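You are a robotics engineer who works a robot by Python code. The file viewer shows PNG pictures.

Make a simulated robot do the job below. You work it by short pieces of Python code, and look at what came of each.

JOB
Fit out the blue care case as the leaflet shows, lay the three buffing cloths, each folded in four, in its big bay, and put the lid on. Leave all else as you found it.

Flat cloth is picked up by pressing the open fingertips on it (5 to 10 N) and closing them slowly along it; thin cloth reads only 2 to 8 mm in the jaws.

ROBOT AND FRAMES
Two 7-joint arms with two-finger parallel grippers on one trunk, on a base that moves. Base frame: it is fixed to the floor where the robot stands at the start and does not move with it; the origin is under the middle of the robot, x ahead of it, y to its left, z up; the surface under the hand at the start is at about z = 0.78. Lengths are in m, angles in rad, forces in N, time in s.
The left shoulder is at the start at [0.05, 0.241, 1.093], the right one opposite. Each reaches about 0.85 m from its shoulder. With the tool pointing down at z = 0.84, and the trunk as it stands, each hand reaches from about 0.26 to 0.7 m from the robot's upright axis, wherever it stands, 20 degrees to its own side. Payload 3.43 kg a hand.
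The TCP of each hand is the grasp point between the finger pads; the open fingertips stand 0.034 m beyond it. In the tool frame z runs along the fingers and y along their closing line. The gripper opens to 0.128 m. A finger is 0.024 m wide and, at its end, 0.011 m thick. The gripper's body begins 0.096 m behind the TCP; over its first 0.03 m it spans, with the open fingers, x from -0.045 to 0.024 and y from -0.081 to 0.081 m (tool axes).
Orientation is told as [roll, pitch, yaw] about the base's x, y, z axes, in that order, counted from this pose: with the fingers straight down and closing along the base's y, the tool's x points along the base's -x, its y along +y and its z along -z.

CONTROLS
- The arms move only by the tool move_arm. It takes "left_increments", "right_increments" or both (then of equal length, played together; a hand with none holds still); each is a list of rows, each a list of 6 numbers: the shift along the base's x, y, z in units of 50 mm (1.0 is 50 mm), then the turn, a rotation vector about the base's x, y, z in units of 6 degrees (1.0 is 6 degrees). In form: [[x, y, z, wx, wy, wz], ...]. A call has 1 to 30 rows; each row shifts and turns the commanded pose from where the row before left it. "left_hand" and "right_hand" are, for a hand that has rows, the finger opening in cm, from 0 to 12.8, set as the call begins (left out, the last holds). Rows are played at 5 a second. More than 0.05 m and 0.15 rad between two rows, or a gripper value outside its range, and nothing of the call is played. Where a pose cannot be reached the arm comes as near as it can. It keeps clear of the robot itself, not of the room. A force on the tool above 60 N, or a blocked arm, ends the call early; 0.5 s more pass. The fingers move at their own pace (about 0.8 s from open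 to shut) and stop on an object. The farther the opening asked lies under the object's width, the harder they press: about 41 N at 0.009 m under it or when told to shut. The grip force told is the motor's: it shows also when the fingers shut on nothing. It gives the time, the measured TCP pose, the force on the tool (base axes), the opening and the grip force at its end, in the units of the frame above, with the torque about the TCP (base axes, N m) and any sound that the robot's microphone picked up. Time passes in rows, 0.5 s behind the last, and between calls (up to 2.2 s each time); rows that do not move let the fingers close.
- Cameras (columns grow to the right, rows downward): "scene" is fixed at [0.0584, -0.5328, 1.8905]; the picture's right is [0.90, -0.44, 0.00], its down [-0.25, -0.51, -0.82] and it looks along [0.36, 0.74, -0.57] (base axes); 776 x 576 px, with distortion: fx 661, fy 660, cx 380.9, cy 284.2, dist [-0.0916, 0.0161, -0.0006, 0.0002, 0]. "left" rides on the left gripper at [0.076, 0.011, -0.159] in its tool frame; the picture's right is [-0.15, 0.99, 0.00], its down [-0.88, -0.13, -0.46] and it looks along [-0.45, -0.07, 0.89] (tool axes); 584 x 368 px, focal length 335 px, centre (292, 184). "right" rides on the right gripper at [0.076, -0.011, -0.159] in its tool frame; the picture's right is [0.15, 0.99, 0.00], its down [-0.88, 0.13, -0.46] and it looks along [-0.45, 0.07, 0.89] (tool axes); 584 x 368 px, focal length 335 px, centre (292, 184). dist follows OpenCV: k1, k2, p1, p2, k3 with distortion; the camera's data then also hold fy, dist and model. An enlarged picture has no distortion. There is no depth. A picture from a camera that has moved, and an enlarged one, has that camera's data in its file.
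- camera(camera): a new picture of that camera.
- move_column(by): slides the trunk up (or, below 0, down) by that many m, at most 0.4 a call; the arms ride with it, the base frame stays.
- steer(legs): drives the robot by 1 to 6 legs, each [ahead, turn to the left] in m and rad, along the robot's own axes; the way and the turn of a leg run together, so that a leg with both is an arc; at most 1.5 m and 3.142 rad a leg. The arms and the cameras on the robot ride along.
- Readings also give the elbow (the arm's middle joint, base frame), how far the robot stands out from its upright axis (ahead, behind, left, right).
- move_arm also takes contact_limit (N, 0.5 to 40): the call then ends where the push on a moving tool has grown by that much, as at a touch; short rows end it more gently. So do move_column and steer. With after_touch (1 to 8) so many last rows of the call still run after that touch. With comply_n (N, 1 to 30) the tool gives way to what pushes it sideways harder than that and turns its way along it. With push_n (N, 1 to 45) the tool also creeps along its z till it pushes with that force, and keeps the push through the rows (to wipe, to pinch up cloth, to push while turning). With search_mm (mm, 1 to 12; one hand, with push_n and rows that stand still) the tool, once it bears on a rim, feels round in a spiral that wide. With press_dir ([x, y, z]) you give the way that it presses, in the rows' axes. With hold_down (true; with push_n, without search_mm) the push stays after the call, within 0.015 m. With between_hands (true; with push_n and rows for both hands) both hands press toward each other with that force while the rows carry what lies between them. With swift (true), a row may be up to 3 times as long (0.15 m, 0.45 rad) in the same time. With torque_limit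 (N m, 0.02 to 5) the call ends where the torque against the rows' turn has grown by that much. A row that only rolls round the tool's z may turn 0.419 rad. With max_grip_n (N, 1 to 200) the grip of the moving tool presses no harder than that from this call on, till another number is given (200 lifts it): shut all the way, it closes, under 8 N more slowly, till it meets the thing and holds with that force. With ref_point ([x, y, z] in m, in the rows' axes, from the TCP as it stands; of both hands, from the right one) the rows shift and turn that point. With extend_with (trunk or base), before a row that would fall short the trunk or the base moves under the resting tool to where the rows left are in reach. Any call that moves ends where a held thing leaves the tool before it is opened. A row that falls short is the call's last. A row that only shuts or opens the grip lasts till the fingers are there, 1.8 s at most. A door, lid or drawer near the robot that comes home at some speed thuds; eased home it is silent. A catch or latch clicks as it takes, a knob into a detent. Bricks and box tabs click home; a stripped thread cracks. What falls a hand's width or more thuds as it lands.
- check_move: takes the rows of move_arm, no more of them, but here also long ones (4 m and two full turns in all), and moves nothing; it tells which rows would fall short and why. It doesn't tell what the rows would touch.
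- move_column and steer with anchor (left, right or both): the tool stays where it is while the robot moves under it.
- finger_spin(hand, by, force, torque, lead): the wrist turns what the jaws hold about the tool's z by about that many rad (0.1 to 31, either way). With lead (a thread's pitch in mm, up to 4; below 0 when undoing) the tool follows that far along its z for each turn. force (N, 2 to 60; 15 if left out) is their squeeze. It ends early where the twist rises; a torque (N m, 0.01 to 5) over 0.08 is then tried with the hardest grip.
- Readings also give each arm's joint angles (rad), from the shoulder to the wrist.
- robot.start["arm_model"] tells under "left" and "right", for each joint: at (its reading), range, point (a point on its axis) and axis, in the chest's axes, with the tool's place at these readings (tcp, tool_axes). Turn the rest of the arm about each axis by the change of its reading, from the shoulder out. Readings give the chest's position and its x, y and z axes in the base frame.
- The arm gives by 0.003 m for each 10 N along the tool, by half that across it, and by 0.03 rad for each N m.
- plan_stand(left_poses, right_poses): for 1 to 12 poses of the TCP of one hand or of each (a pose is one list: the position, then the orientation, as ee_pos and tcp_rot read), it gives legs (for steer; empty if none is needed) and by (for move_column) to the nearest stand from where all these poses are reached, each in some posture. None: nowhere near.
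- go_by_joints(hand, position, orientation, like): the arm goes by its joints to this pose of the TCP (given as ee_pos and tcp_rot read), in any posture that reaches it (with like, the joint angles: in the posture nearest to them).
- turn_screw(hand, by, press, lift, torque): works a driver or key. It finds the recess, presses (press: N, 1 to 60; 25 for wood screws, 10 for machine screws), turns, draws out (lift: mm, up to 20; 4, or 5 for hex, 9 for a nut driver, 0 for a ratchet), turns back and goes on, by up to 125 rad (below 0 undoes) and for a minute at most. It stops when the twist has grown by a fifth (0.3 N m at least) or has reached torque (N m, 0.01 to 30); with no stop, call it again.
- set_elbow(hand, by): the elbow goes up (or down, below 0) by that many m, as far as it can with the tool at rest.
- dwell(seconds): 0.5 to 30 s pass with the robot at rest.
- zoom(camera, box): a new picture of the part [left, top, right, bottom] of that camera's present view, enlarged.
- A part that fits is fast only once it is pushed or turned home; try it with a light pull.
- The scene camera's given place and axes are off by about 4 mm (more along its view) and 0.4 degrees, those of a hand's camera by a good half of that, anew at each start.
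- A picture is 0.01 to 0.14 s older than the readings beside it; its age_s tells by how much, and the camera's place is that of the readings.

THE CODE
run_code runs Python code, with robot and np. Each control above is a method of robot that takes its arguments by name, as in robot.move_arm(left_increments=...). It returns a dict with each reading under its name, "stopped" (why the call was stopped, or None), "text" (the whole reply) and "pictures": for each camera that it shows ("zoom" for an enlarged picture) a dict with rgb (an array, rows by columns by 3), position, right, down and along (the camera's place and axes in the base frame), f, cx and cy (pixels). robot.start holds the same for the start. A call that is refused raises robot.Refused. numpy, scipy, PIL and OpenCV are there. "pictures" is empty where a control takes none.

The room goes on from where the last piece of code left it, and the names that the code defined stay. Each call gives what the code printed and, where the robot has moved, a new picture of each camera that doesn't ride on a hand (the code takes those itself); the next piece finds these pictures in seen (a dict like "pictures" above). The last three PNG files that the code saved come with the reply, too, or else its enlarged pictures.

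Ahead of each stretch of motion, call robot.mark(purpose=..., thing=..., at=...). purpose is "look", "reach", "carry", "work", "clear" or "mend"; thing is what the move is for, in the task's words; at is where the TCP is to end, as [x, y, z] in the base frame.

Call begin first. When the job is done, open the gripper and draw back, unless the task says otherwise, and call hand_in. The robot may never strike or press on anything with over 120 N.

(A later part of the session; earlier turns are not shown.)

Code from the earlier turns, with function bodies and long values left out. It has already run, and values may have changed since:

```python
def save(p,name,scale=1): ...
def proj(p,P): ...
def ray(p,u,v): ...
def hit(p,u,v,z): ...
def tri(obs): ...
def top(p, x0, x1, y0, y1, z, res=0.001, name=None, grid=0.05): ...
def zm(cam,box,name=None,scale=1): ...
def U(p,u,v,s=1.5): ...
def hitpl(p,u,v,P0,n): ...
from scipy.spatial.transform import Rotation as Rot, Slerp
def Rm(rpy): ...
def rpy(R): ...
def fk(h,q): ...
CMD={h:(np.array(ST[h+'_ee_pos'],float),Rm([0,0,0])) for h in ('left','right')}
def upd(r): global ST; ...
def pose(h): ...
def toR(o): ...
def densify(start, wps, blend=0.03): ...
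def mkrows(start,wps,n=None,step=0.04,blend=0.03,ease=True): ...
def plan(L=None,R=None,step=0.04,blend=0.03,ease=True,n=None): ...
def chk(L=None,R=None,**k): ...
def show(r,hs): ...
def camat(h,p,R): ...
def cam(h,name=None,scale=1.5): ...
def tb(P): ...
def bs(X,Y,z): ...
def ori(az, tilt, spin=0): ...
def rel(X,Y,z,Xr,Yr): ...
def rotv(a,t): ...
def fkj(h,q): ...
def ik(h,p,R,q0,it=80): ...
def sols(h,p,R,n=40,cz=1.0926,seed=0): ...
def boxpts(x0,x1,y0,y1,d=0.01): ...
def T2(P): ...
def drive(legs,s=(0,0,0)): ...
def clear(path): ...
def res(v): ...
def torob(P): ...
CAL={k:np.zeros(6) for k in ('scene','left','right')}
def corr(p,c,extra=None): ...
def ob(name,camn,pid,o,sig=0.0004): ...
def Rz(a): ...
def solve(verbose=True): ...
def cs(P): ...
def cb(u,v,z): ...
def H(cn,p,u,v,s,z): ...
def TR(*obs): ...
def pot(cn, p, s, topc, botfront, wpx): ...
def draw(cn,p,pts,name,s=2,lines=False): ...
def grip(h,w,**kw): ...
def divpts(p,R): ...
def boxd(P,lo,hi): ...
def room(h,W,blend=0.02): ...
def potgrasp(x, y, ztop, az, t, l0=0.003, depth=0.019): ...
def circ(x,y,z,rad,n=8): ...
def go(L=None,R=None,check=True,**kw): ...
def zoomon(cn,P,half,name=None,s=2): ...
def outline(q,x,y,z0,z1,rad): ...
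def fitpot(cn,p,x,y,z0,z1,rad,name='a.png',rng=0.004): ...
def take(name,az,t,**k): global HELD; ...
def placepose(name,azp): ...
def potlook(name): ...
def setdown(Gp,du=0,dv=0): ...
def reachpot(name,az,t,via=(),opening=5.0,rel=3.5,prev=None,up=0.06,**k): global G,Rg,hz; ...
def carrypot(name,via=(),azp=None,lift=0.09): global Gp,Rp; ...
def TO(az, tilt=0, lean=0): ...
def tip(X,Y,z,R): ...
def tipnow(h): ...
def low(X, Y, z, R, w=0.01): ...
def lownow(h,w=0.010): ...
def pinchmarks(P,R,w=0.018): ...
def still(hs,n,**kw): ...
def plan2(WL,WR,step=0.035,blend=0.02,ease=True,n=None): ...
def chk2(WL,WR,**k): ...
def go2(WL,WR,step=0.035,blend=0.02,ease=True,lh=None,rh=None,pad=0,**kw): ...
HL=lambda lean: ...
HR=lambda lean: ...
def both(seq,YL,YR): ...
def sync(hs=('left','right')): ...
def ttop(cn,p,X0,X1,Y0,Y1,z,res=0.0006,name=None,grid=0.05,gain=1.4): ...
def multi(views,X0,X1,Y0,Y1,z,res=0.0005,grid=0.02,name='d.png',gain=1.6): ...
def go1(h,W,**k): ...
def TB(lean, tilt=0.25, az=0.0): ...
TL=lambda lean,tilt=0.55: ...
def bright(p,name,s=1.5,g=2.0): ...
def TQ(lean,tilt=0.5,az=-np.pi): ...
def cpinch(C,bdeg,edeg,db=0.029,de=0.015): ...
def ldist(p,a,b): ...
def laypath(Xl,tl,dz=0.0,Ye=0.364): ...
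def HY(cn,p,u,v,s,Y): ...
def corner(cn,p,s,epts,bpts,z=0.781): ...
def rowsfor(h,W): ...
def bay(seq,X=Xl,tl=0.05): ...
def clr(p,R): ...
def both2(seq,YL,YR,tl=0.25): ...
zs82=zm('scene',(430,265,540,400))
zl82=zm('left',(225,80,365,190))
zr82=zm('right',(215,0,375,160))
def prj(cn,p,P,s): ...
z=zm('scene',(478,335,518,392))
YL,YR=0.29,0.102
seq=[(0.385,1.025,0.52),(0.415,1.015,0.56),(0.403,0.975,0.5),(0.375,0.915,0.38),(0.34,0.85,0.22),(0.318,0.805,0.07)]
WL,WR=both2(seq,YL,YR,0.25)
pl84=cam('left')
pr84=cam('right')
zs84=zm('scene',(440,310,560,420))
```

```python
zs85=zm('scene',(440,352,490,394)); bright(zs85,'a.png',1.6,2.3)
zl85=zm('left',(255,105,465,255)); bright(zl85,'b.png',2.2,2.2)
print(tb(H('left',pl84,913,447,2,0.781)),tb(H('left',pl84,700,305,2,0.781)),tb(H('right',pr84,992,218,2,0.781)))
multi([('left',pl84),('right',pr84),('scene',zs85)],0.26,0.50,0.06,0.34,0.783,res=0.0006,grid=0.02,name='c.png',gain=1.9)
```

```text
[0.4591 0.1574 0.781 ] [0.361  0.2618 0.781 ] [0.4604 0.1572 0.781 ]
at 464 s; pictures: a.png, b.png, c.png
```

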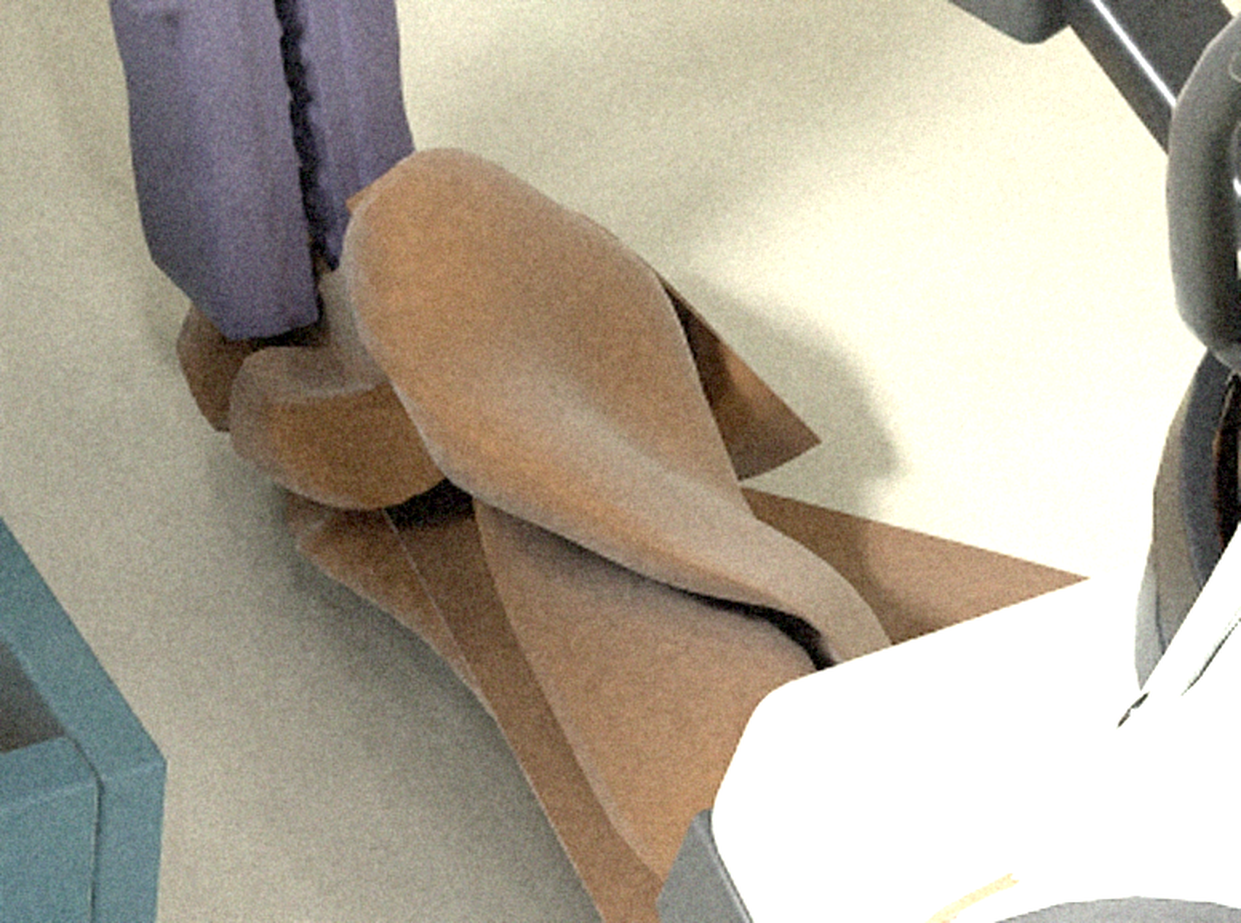

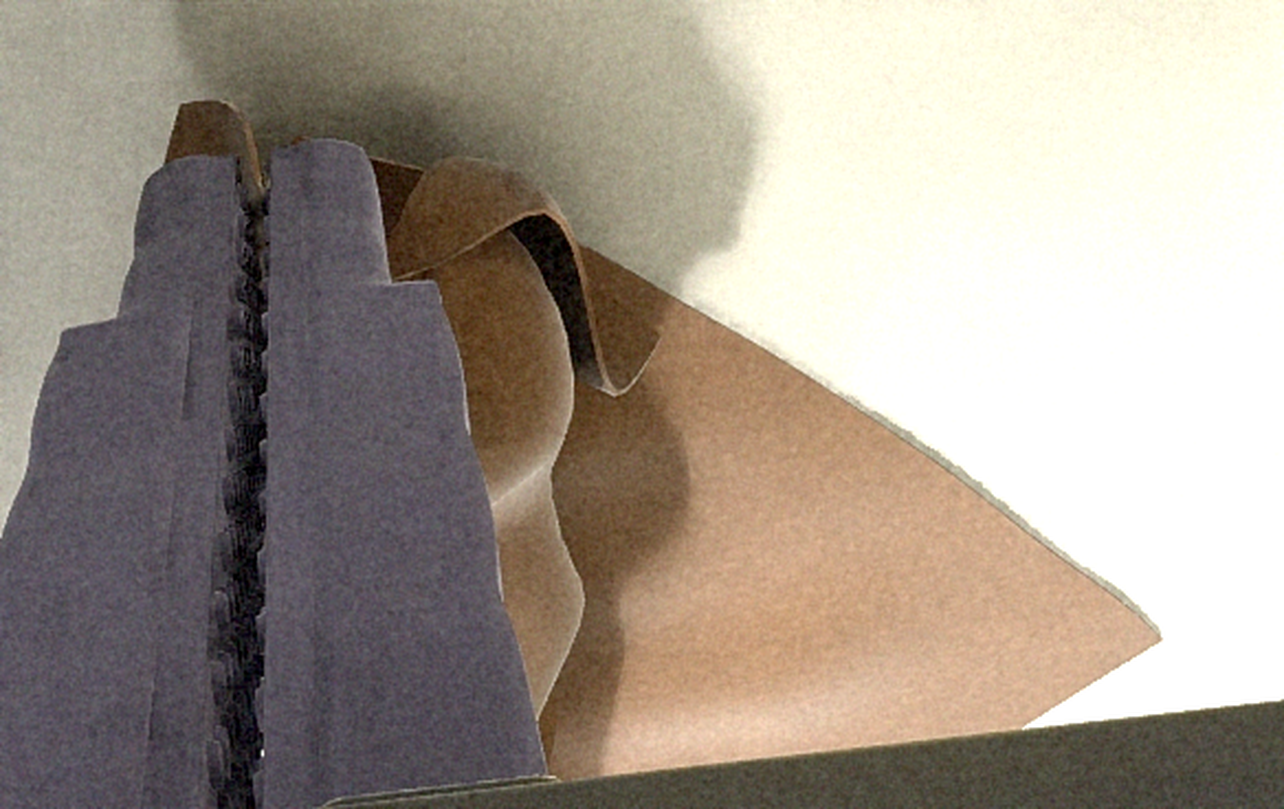

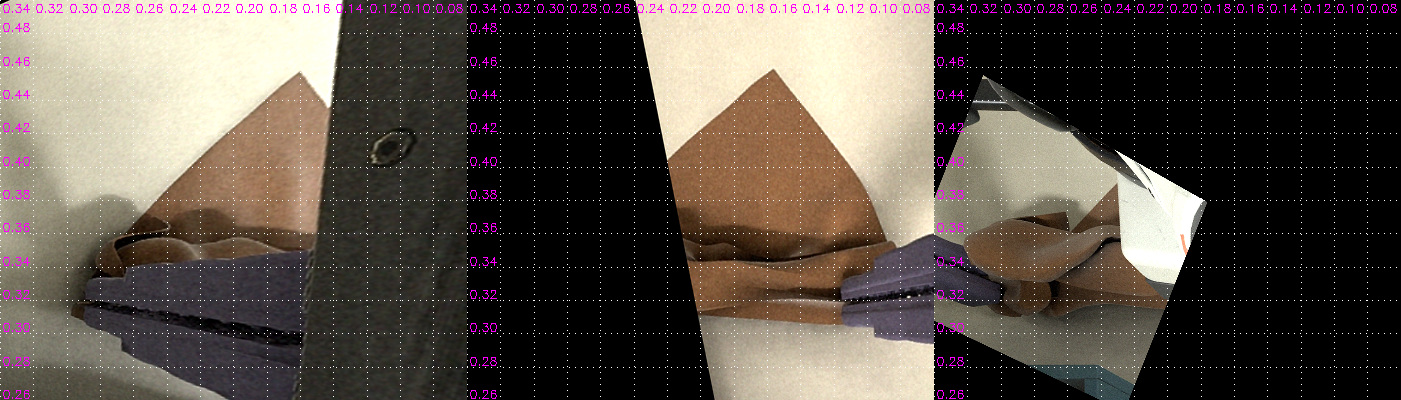

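```python
RL=TO(-np.pi/2,0.25,0.0)
ln=lownow('left'); print(ln)
W=[low(0.318,0.299,0.787,RL)]
robot.mark(purpose='mend',thing='brown buffing cloth',at=list(map(float,W[-1][0])))
r=go(L=W,step=0.01)
still(['left'],3,push_n=5,press_dir=[0,0,-1])
still(['left'],3,push_n=5,press_dir=[0,0,-1],left_hand=5.2)
pl86=cam('left'); bright(pl86,'a.png',2.2,1.8)
zs86=zm('scene',(432,348,492,398)); bright(zs86,'b.png',1.6,2.3)
```

```text
[0.3186 0.299  0.8018]
t=464.9 stop=None
 l p=[0.75, 0.4873, 0.8216] o=[0.003, -0.251, -1.658] F=[-2.2, 0.8, -1.4] T=[-0.64, -0.44, 0.4] w=0.0022 g=24.1 el=[0.631, 0.819, 1.073] q=[1.5, 0.36, -1.61, 1.49, 1.62, -1.27, -0.46] 
  chest [0.2591, 0.5156, 1.0949] ["left joints allow a turn about the tool's z of: [2.443, -3.491]", 'stops so far: 1']
t=465.7 stop=None
 l p=[0.7504, 0.4873, 0.8192] o=[0.007, -0.255, -1.658] F=[-3.1, 1.6, 4.5] T=[-0.68, -0.41, 0.4] w=0.0022 g=24.3 el=[0.631, 0.819, 1.071] q=[1.49, 0.36, -1.61, 1.49, 1.61, -1.26, -0.47] 
  chest [0.2586, 0.5157, 1.0951] ["left joints allow a turn about the tool's z of: [2.443, -3.491]", 'stops so far: 1']
{'left': array([0.3185, 0.2982, 0.7838])}
t=467.2 stop=None
 l p=[0.751, 0.4882, 0.817] o=[0.003, -0.251, -1.658] F=[-2.4, 1.1, 5.5] T=[-0.08, -0.26, 0.34] w=0.0521 g=0.2 el=[0.631, 0.819, 1.07] q=[1.49, 0.36, -1.61, 1.48, 1.61, -1.26, -0.47] 
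  chest [0.2587, 0.5156, 1.095] ["left joints allow a turn about the tool's z of: [2.443, -3.491]", 'stops so far: 1']
{'left': array([0.3189, 0.2993, 0.7816])}
at 467 s; pictures: scene, a.png, b.png
```

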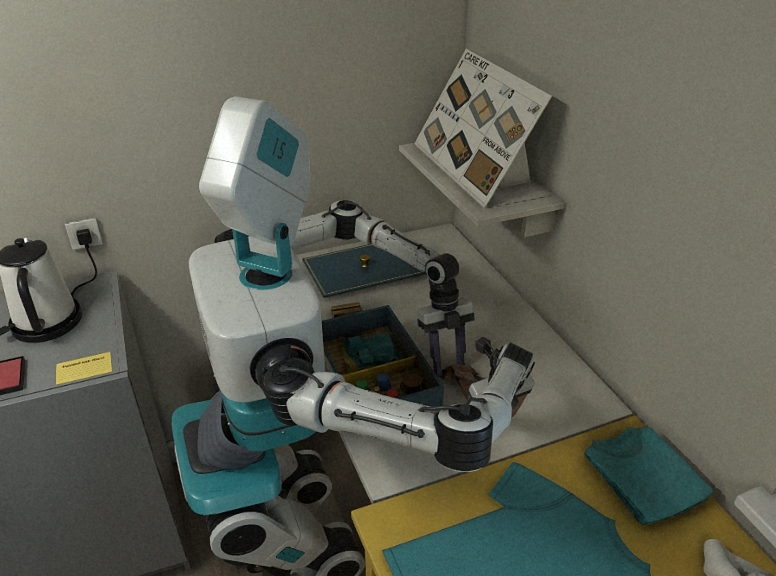

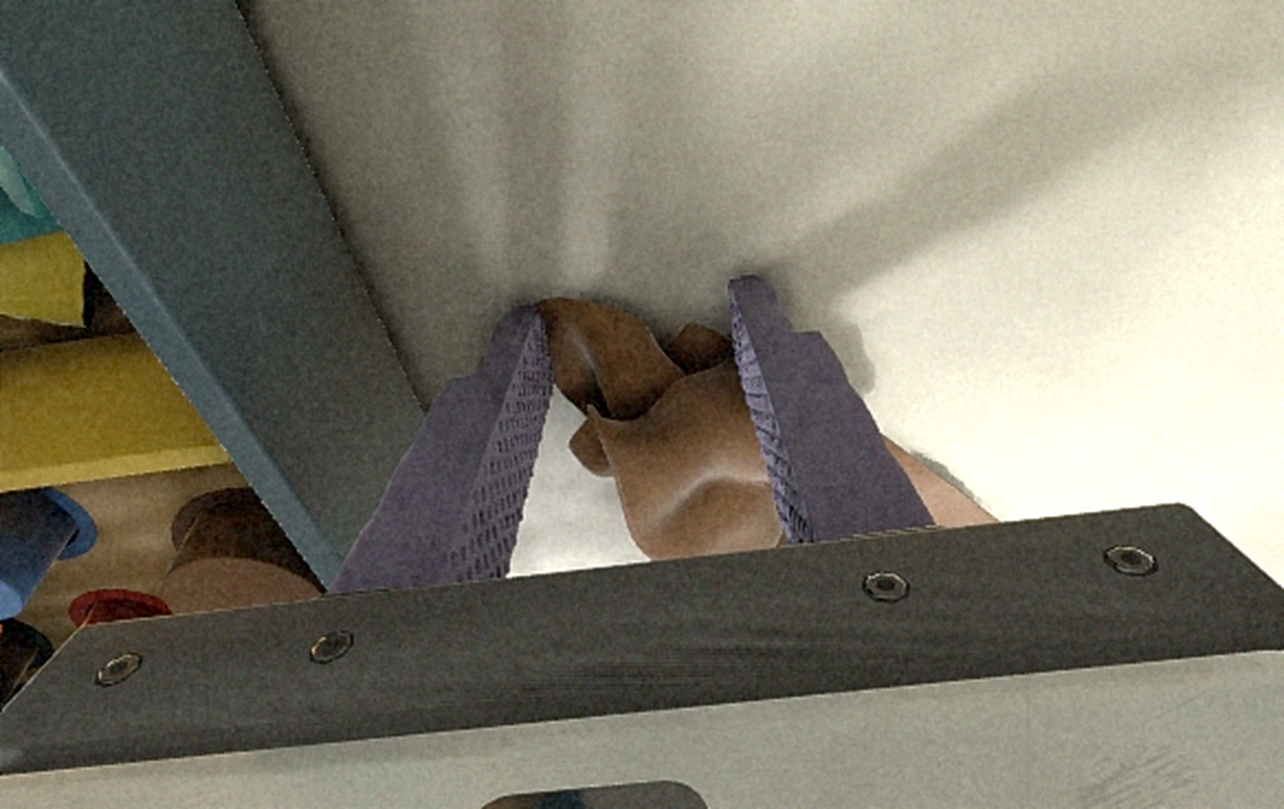

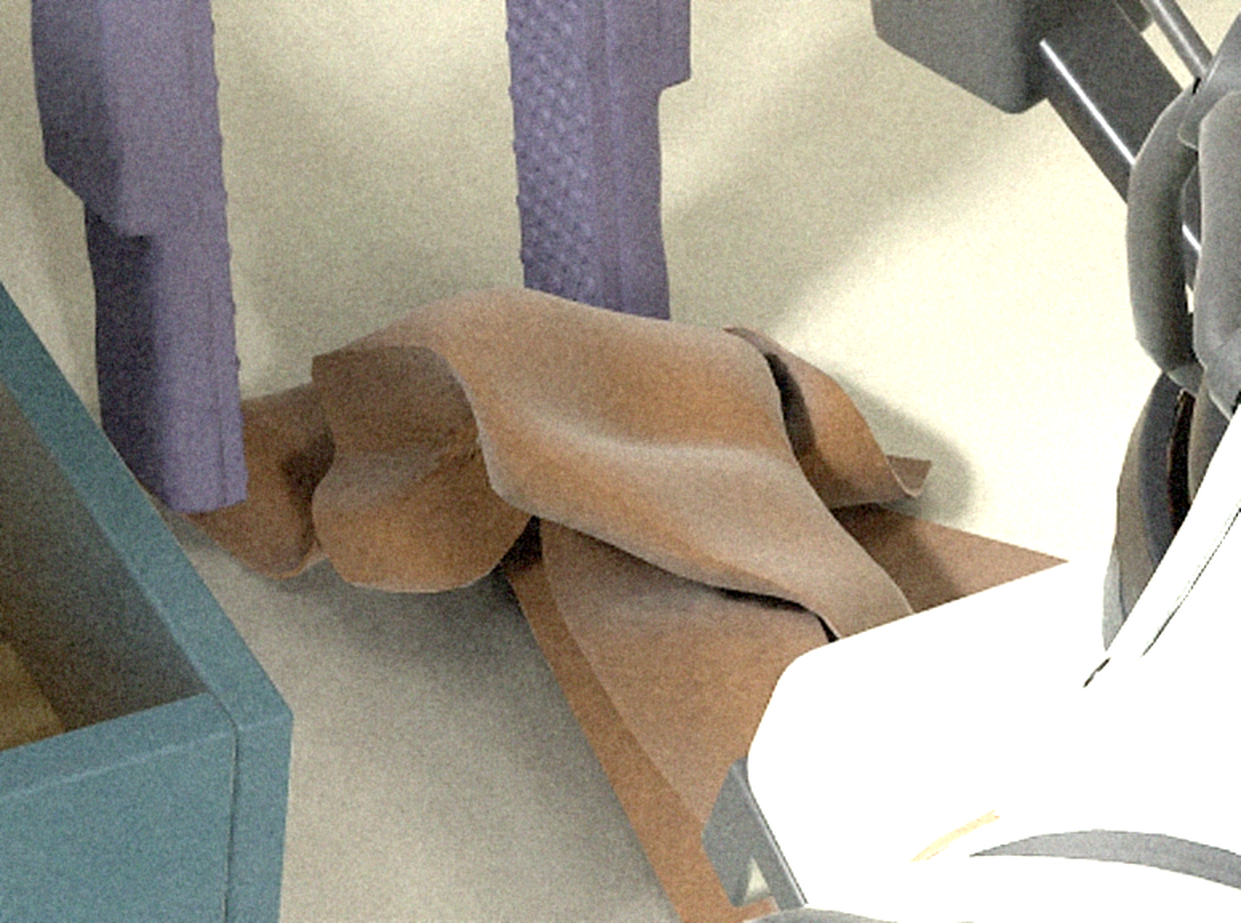

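```python
sync(['left'])
W=[tip(0.319,0.305,0.82,TO(-np.pi/2,0.25,0.0)),tip(0.34,0.31,0.89,TO(np.radians(-75),0.22,0.05))]
print(room('left',W))
robot.mark(purpose='mend',thing='brown buffing cloth',at=list(map(float,W[-1][0])))
r=go(L=W,step=0.022)
pl87=cam('left'); bright(pl87,'a.png',2.2,1.6)
zs87=zm('scene',(432,348,492,398)); bright(zs87,'b.png',1.6,2.3)
zl87=zm('left',(200,100,420,240)); bright(zl87,'c.png',2.2,2.2)
```

```text
{'shelf': 0.046}
t=469.0 stop=None
 l p=[0.7698, 0.5053, 0.9204] o=[0.058, -0.236, -1.407] F=[0.9, 1.7, -1.6] T=[-0.31, 0.15, -0.07] w=0.0521 g=0.0 el=[0.627, 0.832, 1.127] q=[1.68, 0.4, -1.55, 1.54, 1.65, -1.4, -0.18] 
  chest [0.2591, 0.5156, 1.0955] ["left joints allow a turn about the tool's z of: [2.793, -3.142]", 'stops so far: 1']
at 469 s; pictures: scene, a.png, b.png, c.png
```

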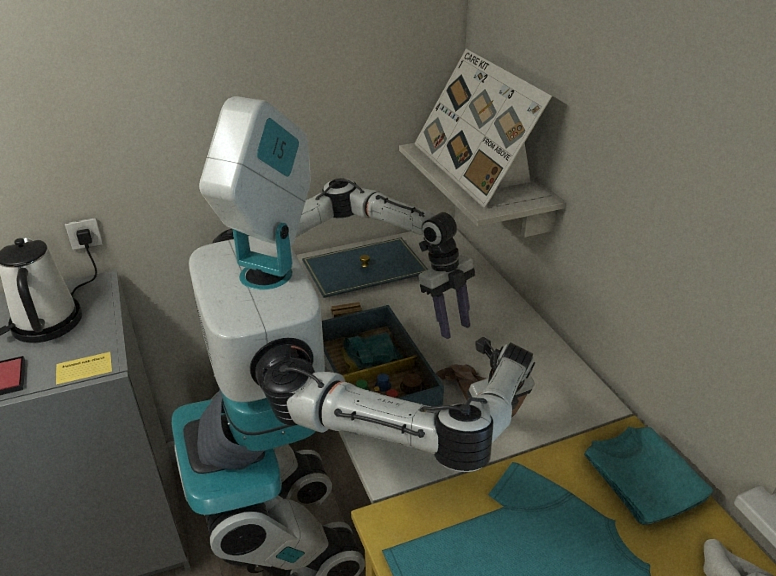

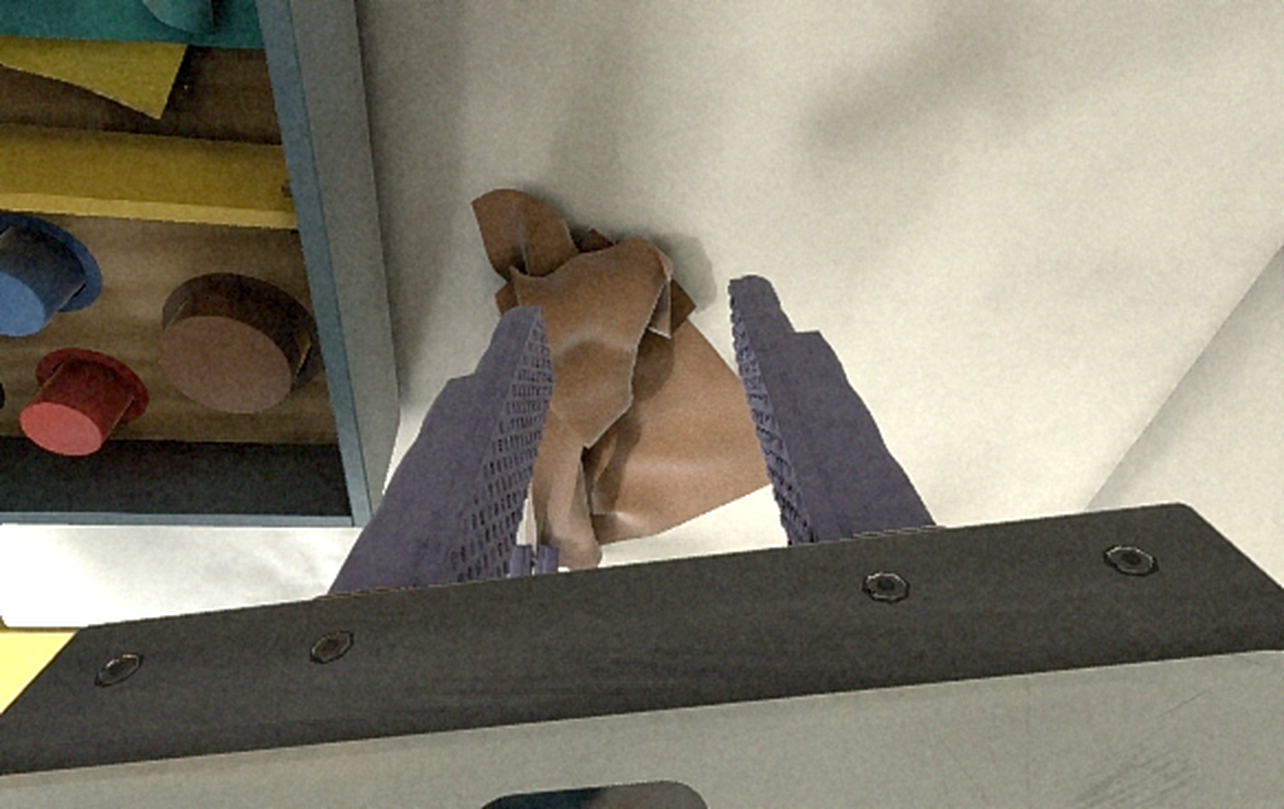

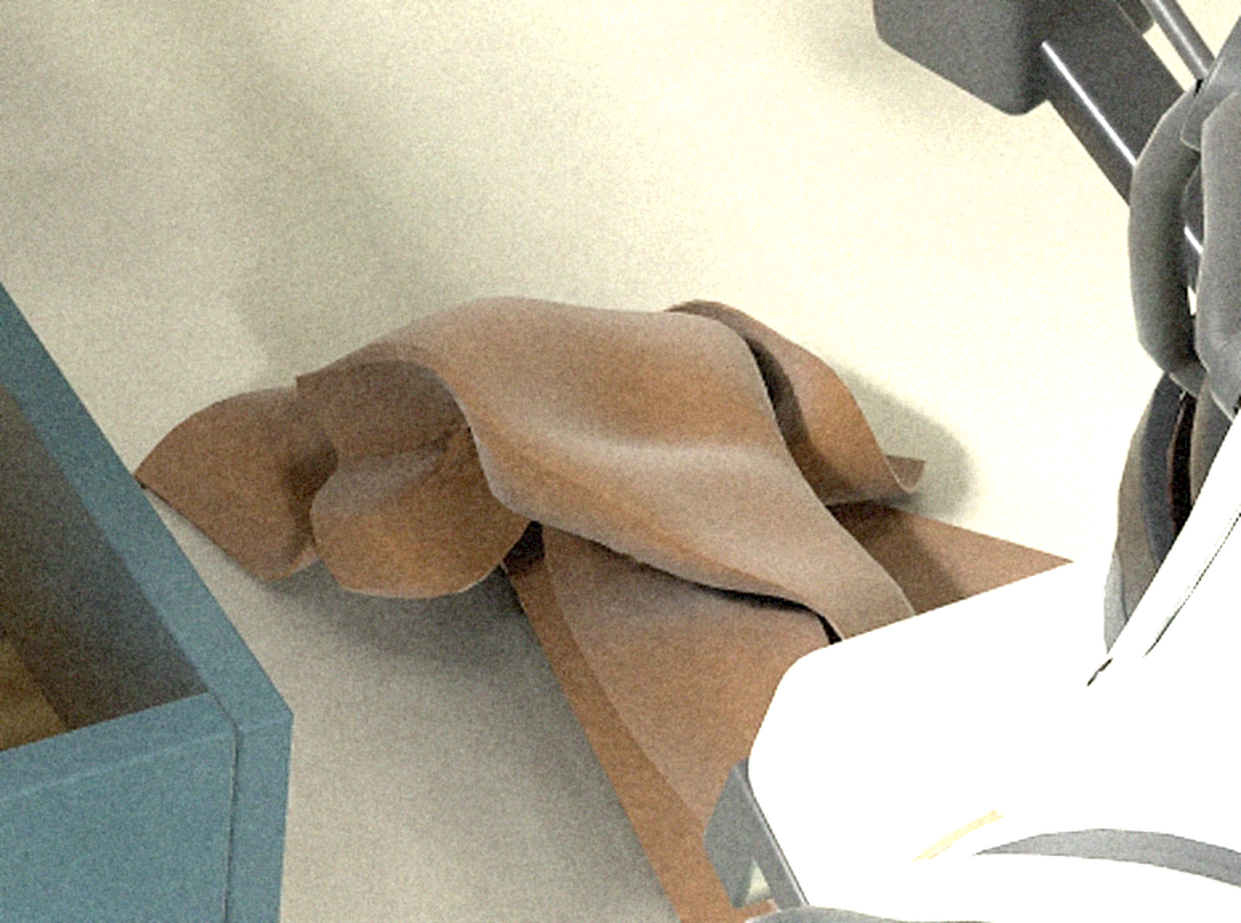

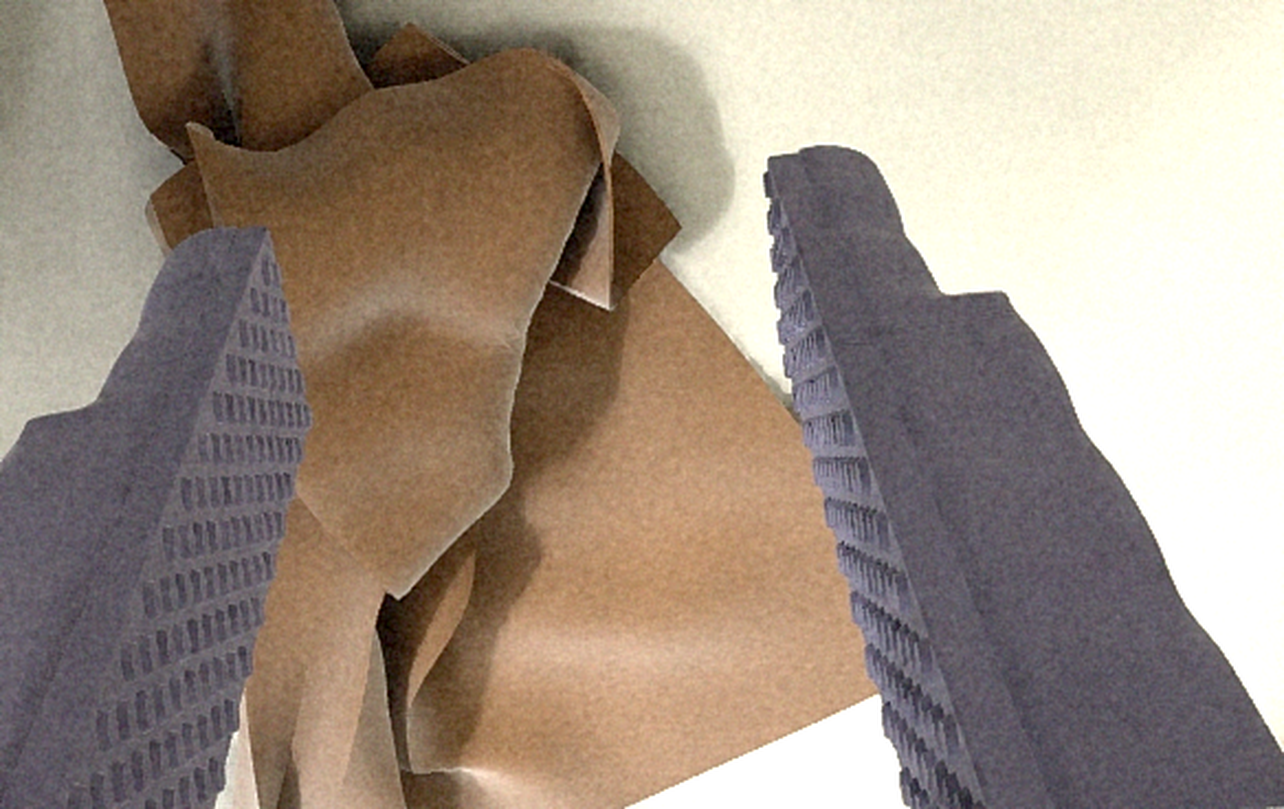

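```python
for n,(a,b) in dict(D=((473,202),(135,478)),CDk=((495,270),(270,580)),leaf=((511,267),(297,378)),A=((695,305),(923,461)),ft=((670,335),(908,492)),AD=((520,191),(215,402))).items():
    t=TR(('left',pl87,*a,2.2),('scene',zs87,*b,1.6)); print(n,np.round(tb(t[0]),3),np.round(t[1],1).tolist())
for u,v in [(500,190),(545,200),(565,222),(578,250),(595,230),(497,298)]: print((u,v),np.round(tb(H('left',pl87,u,v,2.2,0.785)),3))
zl88=zm('left',(195,75,325,157)); bright(zl88,'b.png',2.2,2.6)
multi([('left',zl88),('scene',zs87)],0.26,0.39,0.22,0.33,0.785,res=0.00018,grid=0.01,name='a.png',gain=2.3)
```

```text
D [0.284 0.295 0.779] [[-0.5, -0.3], [2.3, -0.1]]
CDk [0.292 0.267 0.782] [[-1.6, -0.8], [7.4, -0.9]]
leaf [0.3   0.28  0.804] [[-0.6, -0.3], [2.7, -0.4]]
A [0.381 0.255 0.783] [[0.3, 0.2], [-1.6, 0.6]]
ft [0.371 0.243 0.79 ] [[0.9, 0.4], [-4.1, 1.6]]
AD [0.301 0.302 0.781] [[-2.0, -1.0], [8.7, -0.9]]
(500, 190) [0.295 0.303 0.785]
(545, 200) [0.313 0.3   0.785]
(565, 222) [0.321 0.292 0.785]
(578, 250) [0.327 0.28  0.785]
(595, 230) [0.333 0.289 0.785]
(497, 298) [0.294 0.254 0.785]
at 469 s; pictures: b.png, a.png
```

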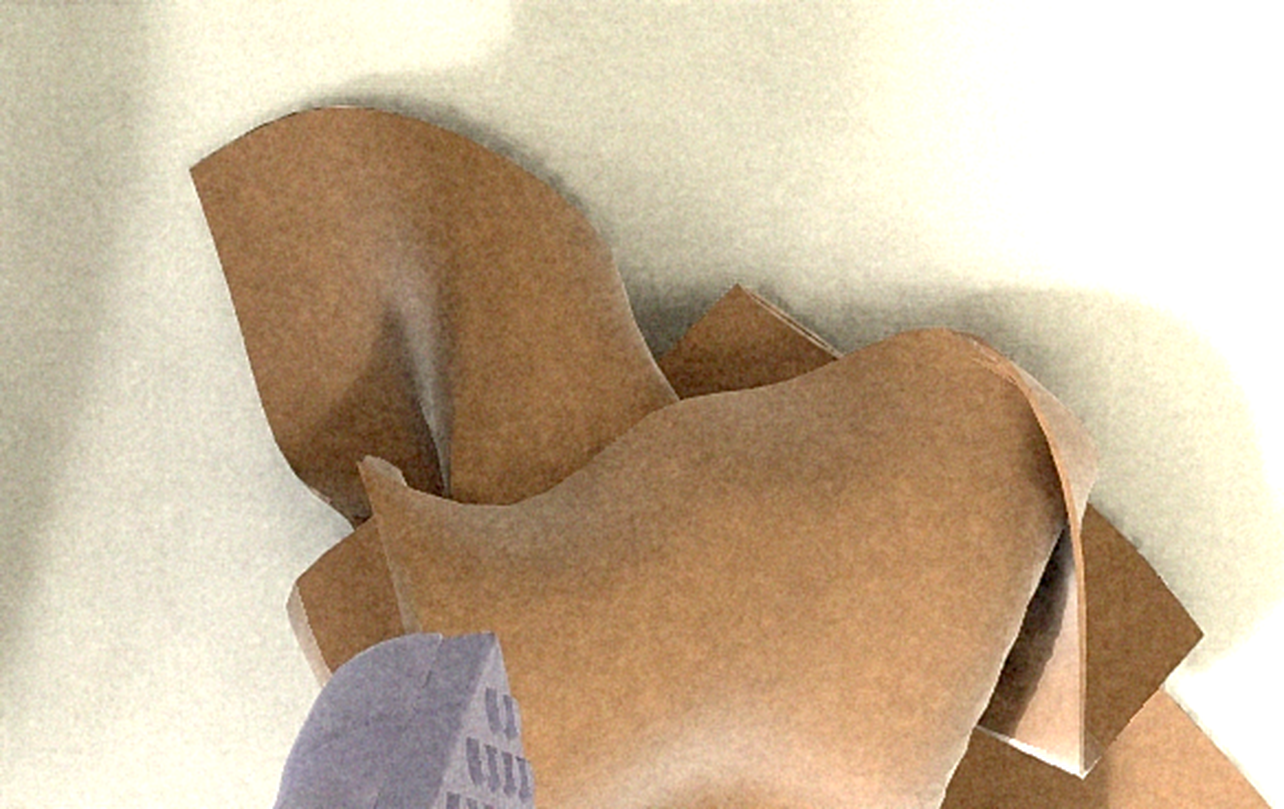

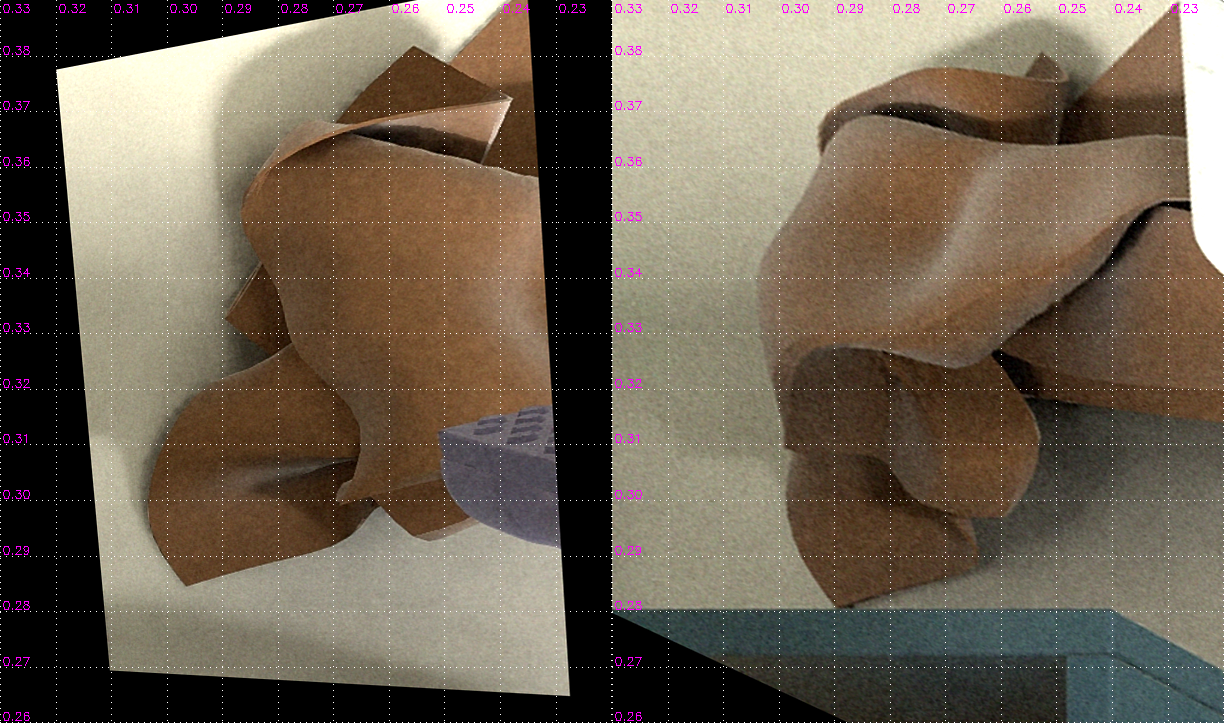

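```python
sync()
print(lownow('right'))
R0=HR(0.0)
W=[low(0.29,0.091,0.796,HR(0.03)),low(0.270,0.089,0.787,R0)]
print(chk(R=W))
robot.mark(purpose='mend',thing='brown buffing cloth',at=list(map(float,W[-1][0])))
r=go(R=W,step=0.012,blend=0.008)
still(['right'],3,push_n=5,press_dir=[0,0,-1])
still(['right'],3,push_n=5,press_dir=[0,0,-1],right_hand=4.2)
pr89=cam('right'); bright(pr89,'a.png',2.2,1.5)
pl89=cam('left'); bright(pl89,'b.png',2.2,1.5)
```

```text
[0.3159 0.0925 0.7959]
every row is in reach
t=489.2 stop=None
 r p=[0.6863, 0.2818, 0.8265] o=[-0.007, 0.363, -1.651] F=[0.1, 0.2, -0.9] T=[-0.13, -0.02, 0.0] w=0.002 g=24.9 el=[0.459, 0.014, 1.132] q=[1.81, 0.96, -2.03, 1.84, -1.22, 1.03, -0.85] 
  chest [0.2592, 0.5156, 1.0943] ["right joints allow a turn about the tool's z of: [4.014, -2.094]", 'stops so far: 1']
t=490.3 stop=None
 r p=[0.6862, 0.2817, 0.8187] o=[-0.005, 0.363, -1.653] F=[1.5, 0.8, -1.3] T=[-0.13, 0.27, 0.07] w=0.002 g=24.4 el=[0.46, 0.014, 1.129] q=[1.8, 0.96, -2.04, 1.84, -1.23, 1.01, -0.85] 
  chest [0.2591, 0.5156, 1.0943] ["right joints allow a turn about the tool's z of: [4.014, -2.094]", 'stops so far: 1']
{'right': array([0.2746, 0.099 , 0.7856])}
t=491.8 stop=None
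 r p=[0.6864, 0.2817, 0.8172] o=[0.002, 0.365, -1.649] F=[-0.6, 0.3, 6.9] T=[-0.13, 0.01, 0.0] w=0.0417 g=0.1 el=[0.46, 0.014, 1.128] q=[1.79, 0.96, -2.04, 1.84, -1.24, 1.0, -0.85] 
  chest [0.2585, 0.5158, 1.0945] ["right joints allow a turn about the tool's z of: [4.014, -2.094]", 'stops so far: 1']
{'right': array([0.275 , 0.0991, 0.7841])}
at 492 s; pictures: scene, a.png, b.png
```

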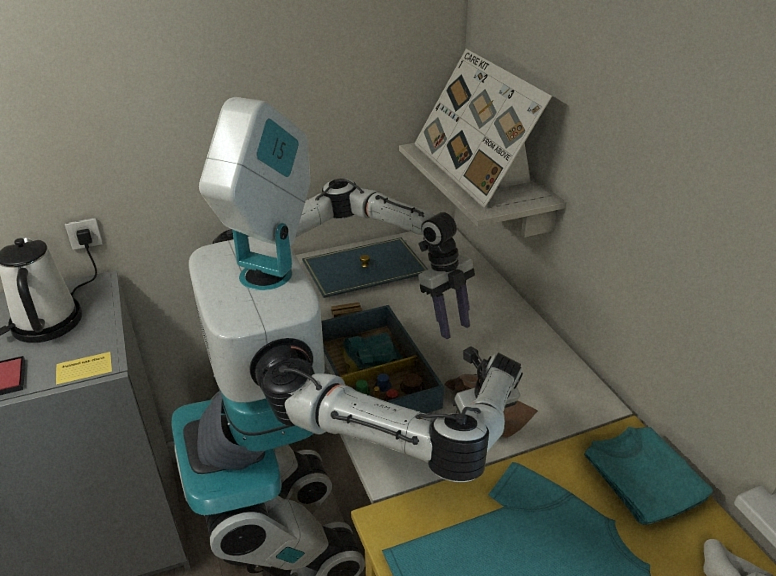

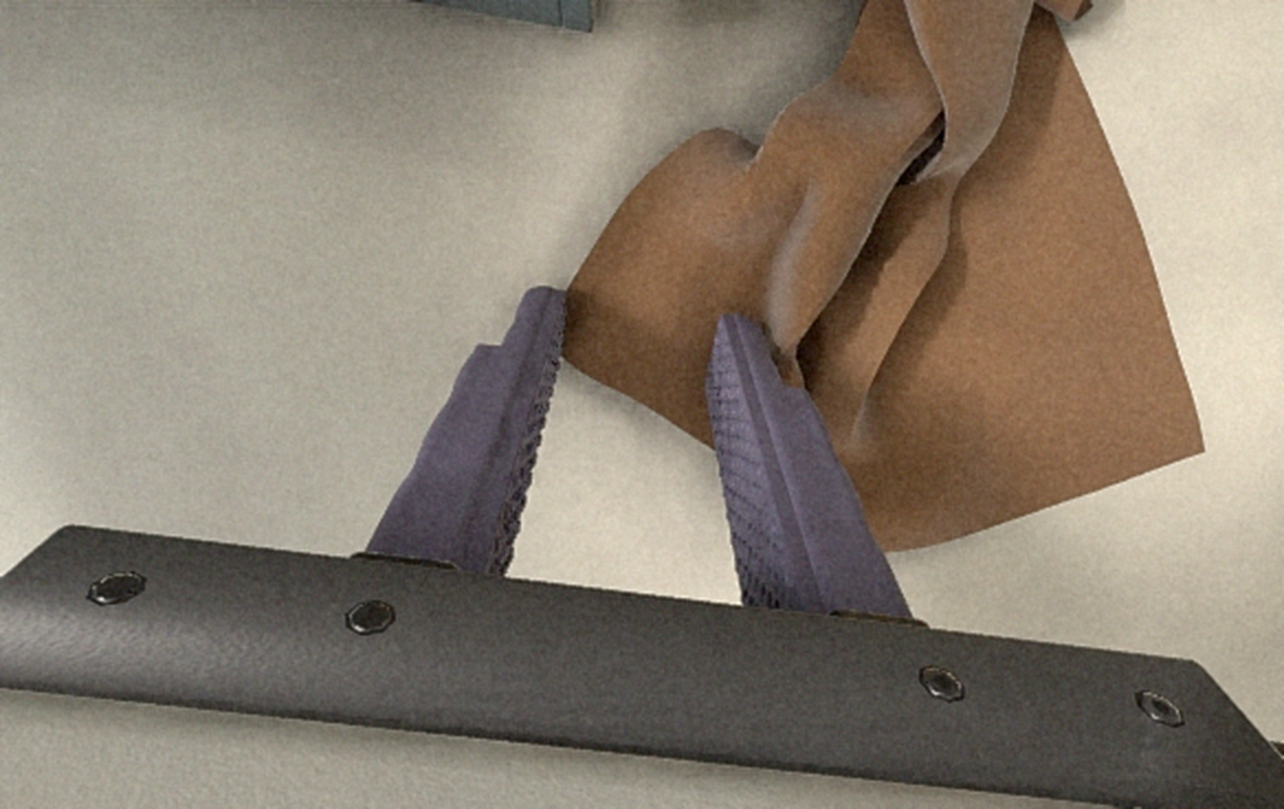

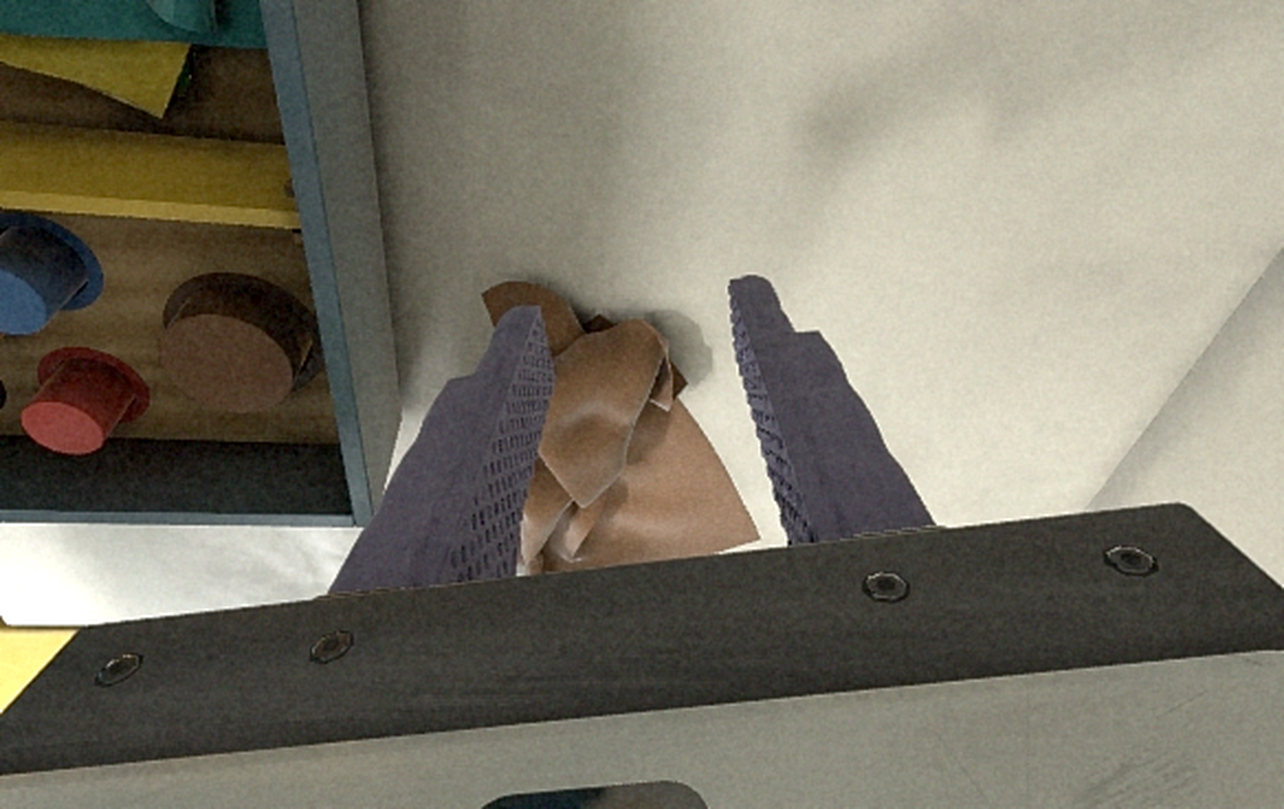

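```python
print(R0); print(Rot.from_matrix(W[0][1]@W[1][1].T).as_rotvec(), tb(W[0][0]), tb(W[1][0]))
import types
used={}
for k,f in list(globals().items()):
    if isinstance(f,types.FunctionType) and f.__globals__ is globals():
        def names(c):
            s=set(c.co_names)
            for x in c.co_consts:
                if isinstance(x,types.CodeType): s|=names(x)
            return s
        for nme in names(f.__code__):
            if nme in globals() and not isinstance(globals()[nme],(types.FunctionType,types.ModuleType)): used.setdefault(nme,[]).append(k)
print(used)
```

```text
[[ 0.0813  0.9962  0.0306]
 [ 0.9324 -0.0869  0.3509]
 [ 0.3523  0.     -0.9359]]
[ 0.3203  0.2484 -1.6325] [0.2864 0.0788 0.8291] [0.27   0.0864 0.8223]
{'robot': ['zm', 'chk', 'cam', 'grip', '_go', 'zoomon', 'reachpot', 'carrypot', 'still', 'chk2', 'go2'], 'CAL': ['H', 'solve', 'TR', 'pot', 'draw', 'zoomon', 'fitpot', 'ttop', 'prj'], 'ST': ['pose', 'upd', 'torob'], 'R0': ['Rm', 'rpy', 'ori'], 'Rot': ['Rm', 'rpy', 'fk', 'densify', 'ori', 'ik', 'corr', 'Rz', 'TO', 'plan2', 'sync', 'TB'], 'AM': ['fk'], 'Slerp': ['densify', 'plan2'], 'CMD': ['plan', 'room', '_go', 'reachpot', 'carrypot', 'still', 'plan2', 'go2', 'sync'], 'ey': ['tb', 'bs', 'T2', 'ttop'], 'O': ['tb', 'bs', 'T2', 'ttop'], 'ex': ['tb', 'bs', 'T2', 'ttop'], 'MD': ['fkj', 'ik', 'sols'], 'tl': ['clear'], 'thg': ['clear'], 'obs_high': ['clear'], 'obs_low': ['clear'], 'goal': ['res'], 's': ['res'], 'TH': ['res', 'TO', 'TB'], 'OBS': ['ob', 'solve'], 'FT': ['solve'], 'FS': ['solve'], 'TOOL': ['solve'], 'CC': ['cs', 'cb'], 'CA': ['cs', 'cb', 'setdown', 'carrypot'], 'SPH': ['room', 'chk2', 'clr'], 'BOX': ['room', 'chk2', 'clr'], 'keys': ['_go'], 'HELD': ['take', 'placepose', 'potlook', 'setdown'], 'POT': ['take', 'potlook', 'reachpot'],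 'HOLE': ['placepose', 'potlook'], 'G': ['reachpot'], 'hz': ['reachpot'], 'Rg': ['reachpot'], 'Rp': ['carrypot'], 'Gp': ['carrypot']}
at 492 s; pictures: none, as the robot has not moved
```

```python
R0=np.diag([-1.,1.,-1.])
for h in ('left','right'):
    print(h,tipnow(h),Rot.from_matrix(pose(h)[1]@CMD[h][1].T).magnitude(),np.linalg.norm(pose(h)[0]-CMD[h][0]))
print(Rot.from_matrix(pose('right')[1]@HR(0).T).magnitude())
print('B',corner('right',pr89,2.2,[(1204,451),(1050,505)],[(1204,451),(1160,290)]))
print('C',corner('right',pr89,2.2,[(570,365),(700,440)],[(568,288),(620,210)]))
multi([('right',pr89),('left',pl89)],0.20,0.48,0.0,0.28,0.782,res=0.00042,grid=0.02,name='a.png',gain=1.8)
a=pl87['rgb'].astype(float).mean(2)[:250,:170]; b=pl89['rgb'].astype(float).mean(2)[:250,:170]
import cv2; print(cv2.phaseCorrelate(a,b), np.array(pl87['position'])-np.array(pl89['position']))
```

```text
left [0.3394 0.3097 0.8875] 0.009033935353731978 0.0005477225575052071
right [0.2724 0.0988 0.7854] 0.009690097892813491 0.0
0.009690097892813578
B (array([0.4496, 0.0925]), 119.01752831410356, -152.64592346935348)
C (array([0.243 , 0.0949]), 64.33467983384539, -21.773537156033917)
((0.31768280368652313, -0.4512847351508782), 0.9067517359745789) [ 0.0005 -0.0003 -0.0001]
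at 492 s; pictures: a.png
```

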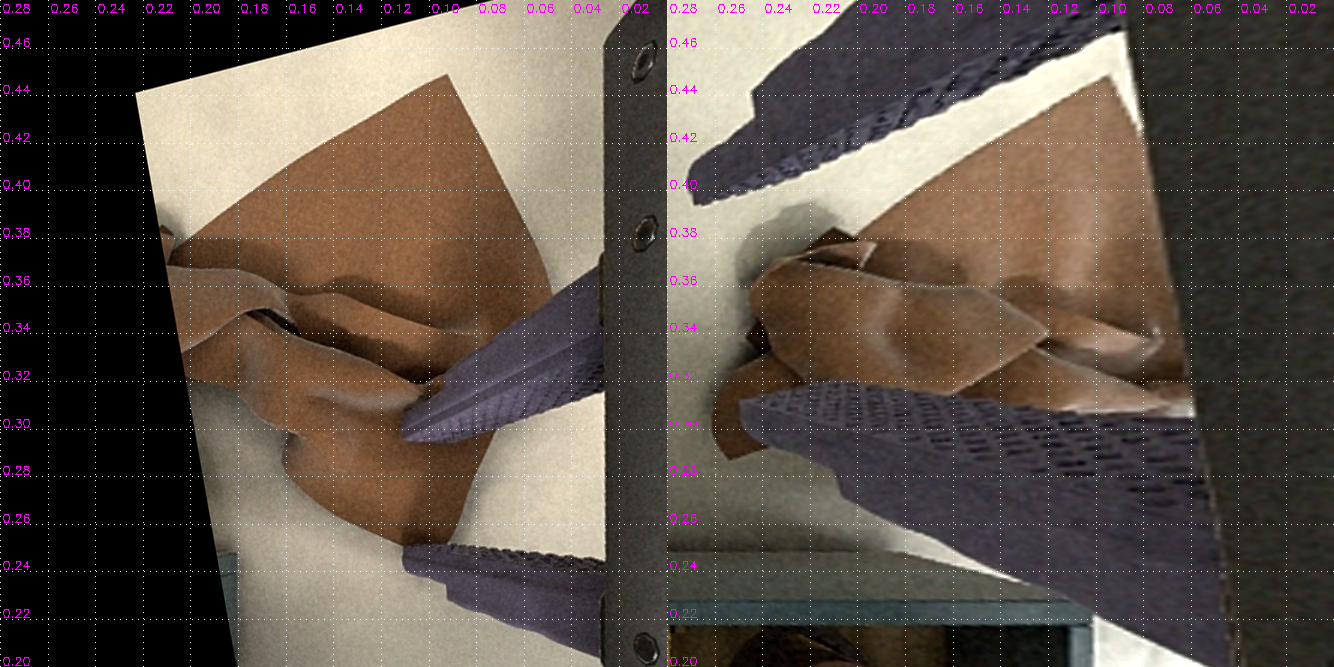

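```python
sync()
PB=cpinch([0.4496,0.0925],119,207); print(PB)
RB=TO(np.radians(-151),0.0,0.0); RCl=TO(np.radians(-20),0.2,0.0)
WR=[tip(0.278,0.098,0.82,HR(0.0)),tip(0.35,0.10,0.845,TO(np.radians(-122),-0.17,0.0)),tip(PB[0],PB[1],0.82,RB)]
WL=[tip(0.30,0.255,0.885,TO(np.radians(-48),0.22,0.02)),tip(0.275,0.20,0.875,TO(np.radians(-26),0.22,0.0))]
print(chk(L=WL,R=WR))
robot.mark(purpose='mend',thing='brown buffing cloth',at=list(map(float,tip(PB[0],PB[1],0.783,RB)[0])))
r=go(L=WL,R=WR,lh=4.2,step=0.028)
pr90=cam('right'); bright(pr90,'a.png',2.2,1.5)
pl90=cam('left'); bright(pl90,'b.png',2.2,1.5)
print(tipnow('left'),tipnow('right'))
```

```text
[0.4222 0.1111]
every row is in reach
t=495.5 stop=None
 l p=[0.6918, 0.398, 0.9076] o=[0.007, -0.22, -0.541] F=[-0.6, 2.7, 0.4] T=[-0.28, -0.02, 0.07] w=0.042 g=0.1 el=[0.633, 0.724, 1.147] q=[1.74, 0.05, -1.62, 1.57, 1.55, -1.42, 1.07]
 r p=[0.837, 0.2927, 0.8508] o=[-0.007, 0.0, -2.718] F=[-0.6, 0.6, 0.2] T=[-0.11, -0.14, 0.08] w=0.042 g=0.1 el=[0.574, 0.162, 1.154] q=[1.8, 0.34, -2.09, 1.05, -1.14, 1.32, 0.09] 
  chest [0.2591, 0.5155, 1.0949] ["left joints allow a turn about the tool's z of: [4.014, -1.92]", "right joints allow a turn about the tool's z of: [2.967, -3.142]", 'stops so far: 1']
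[0.2744 0.2    0.8744] [0.4214 0.1109 0.8168]
at 495 s; pictures: scene, a.png, b.png
```

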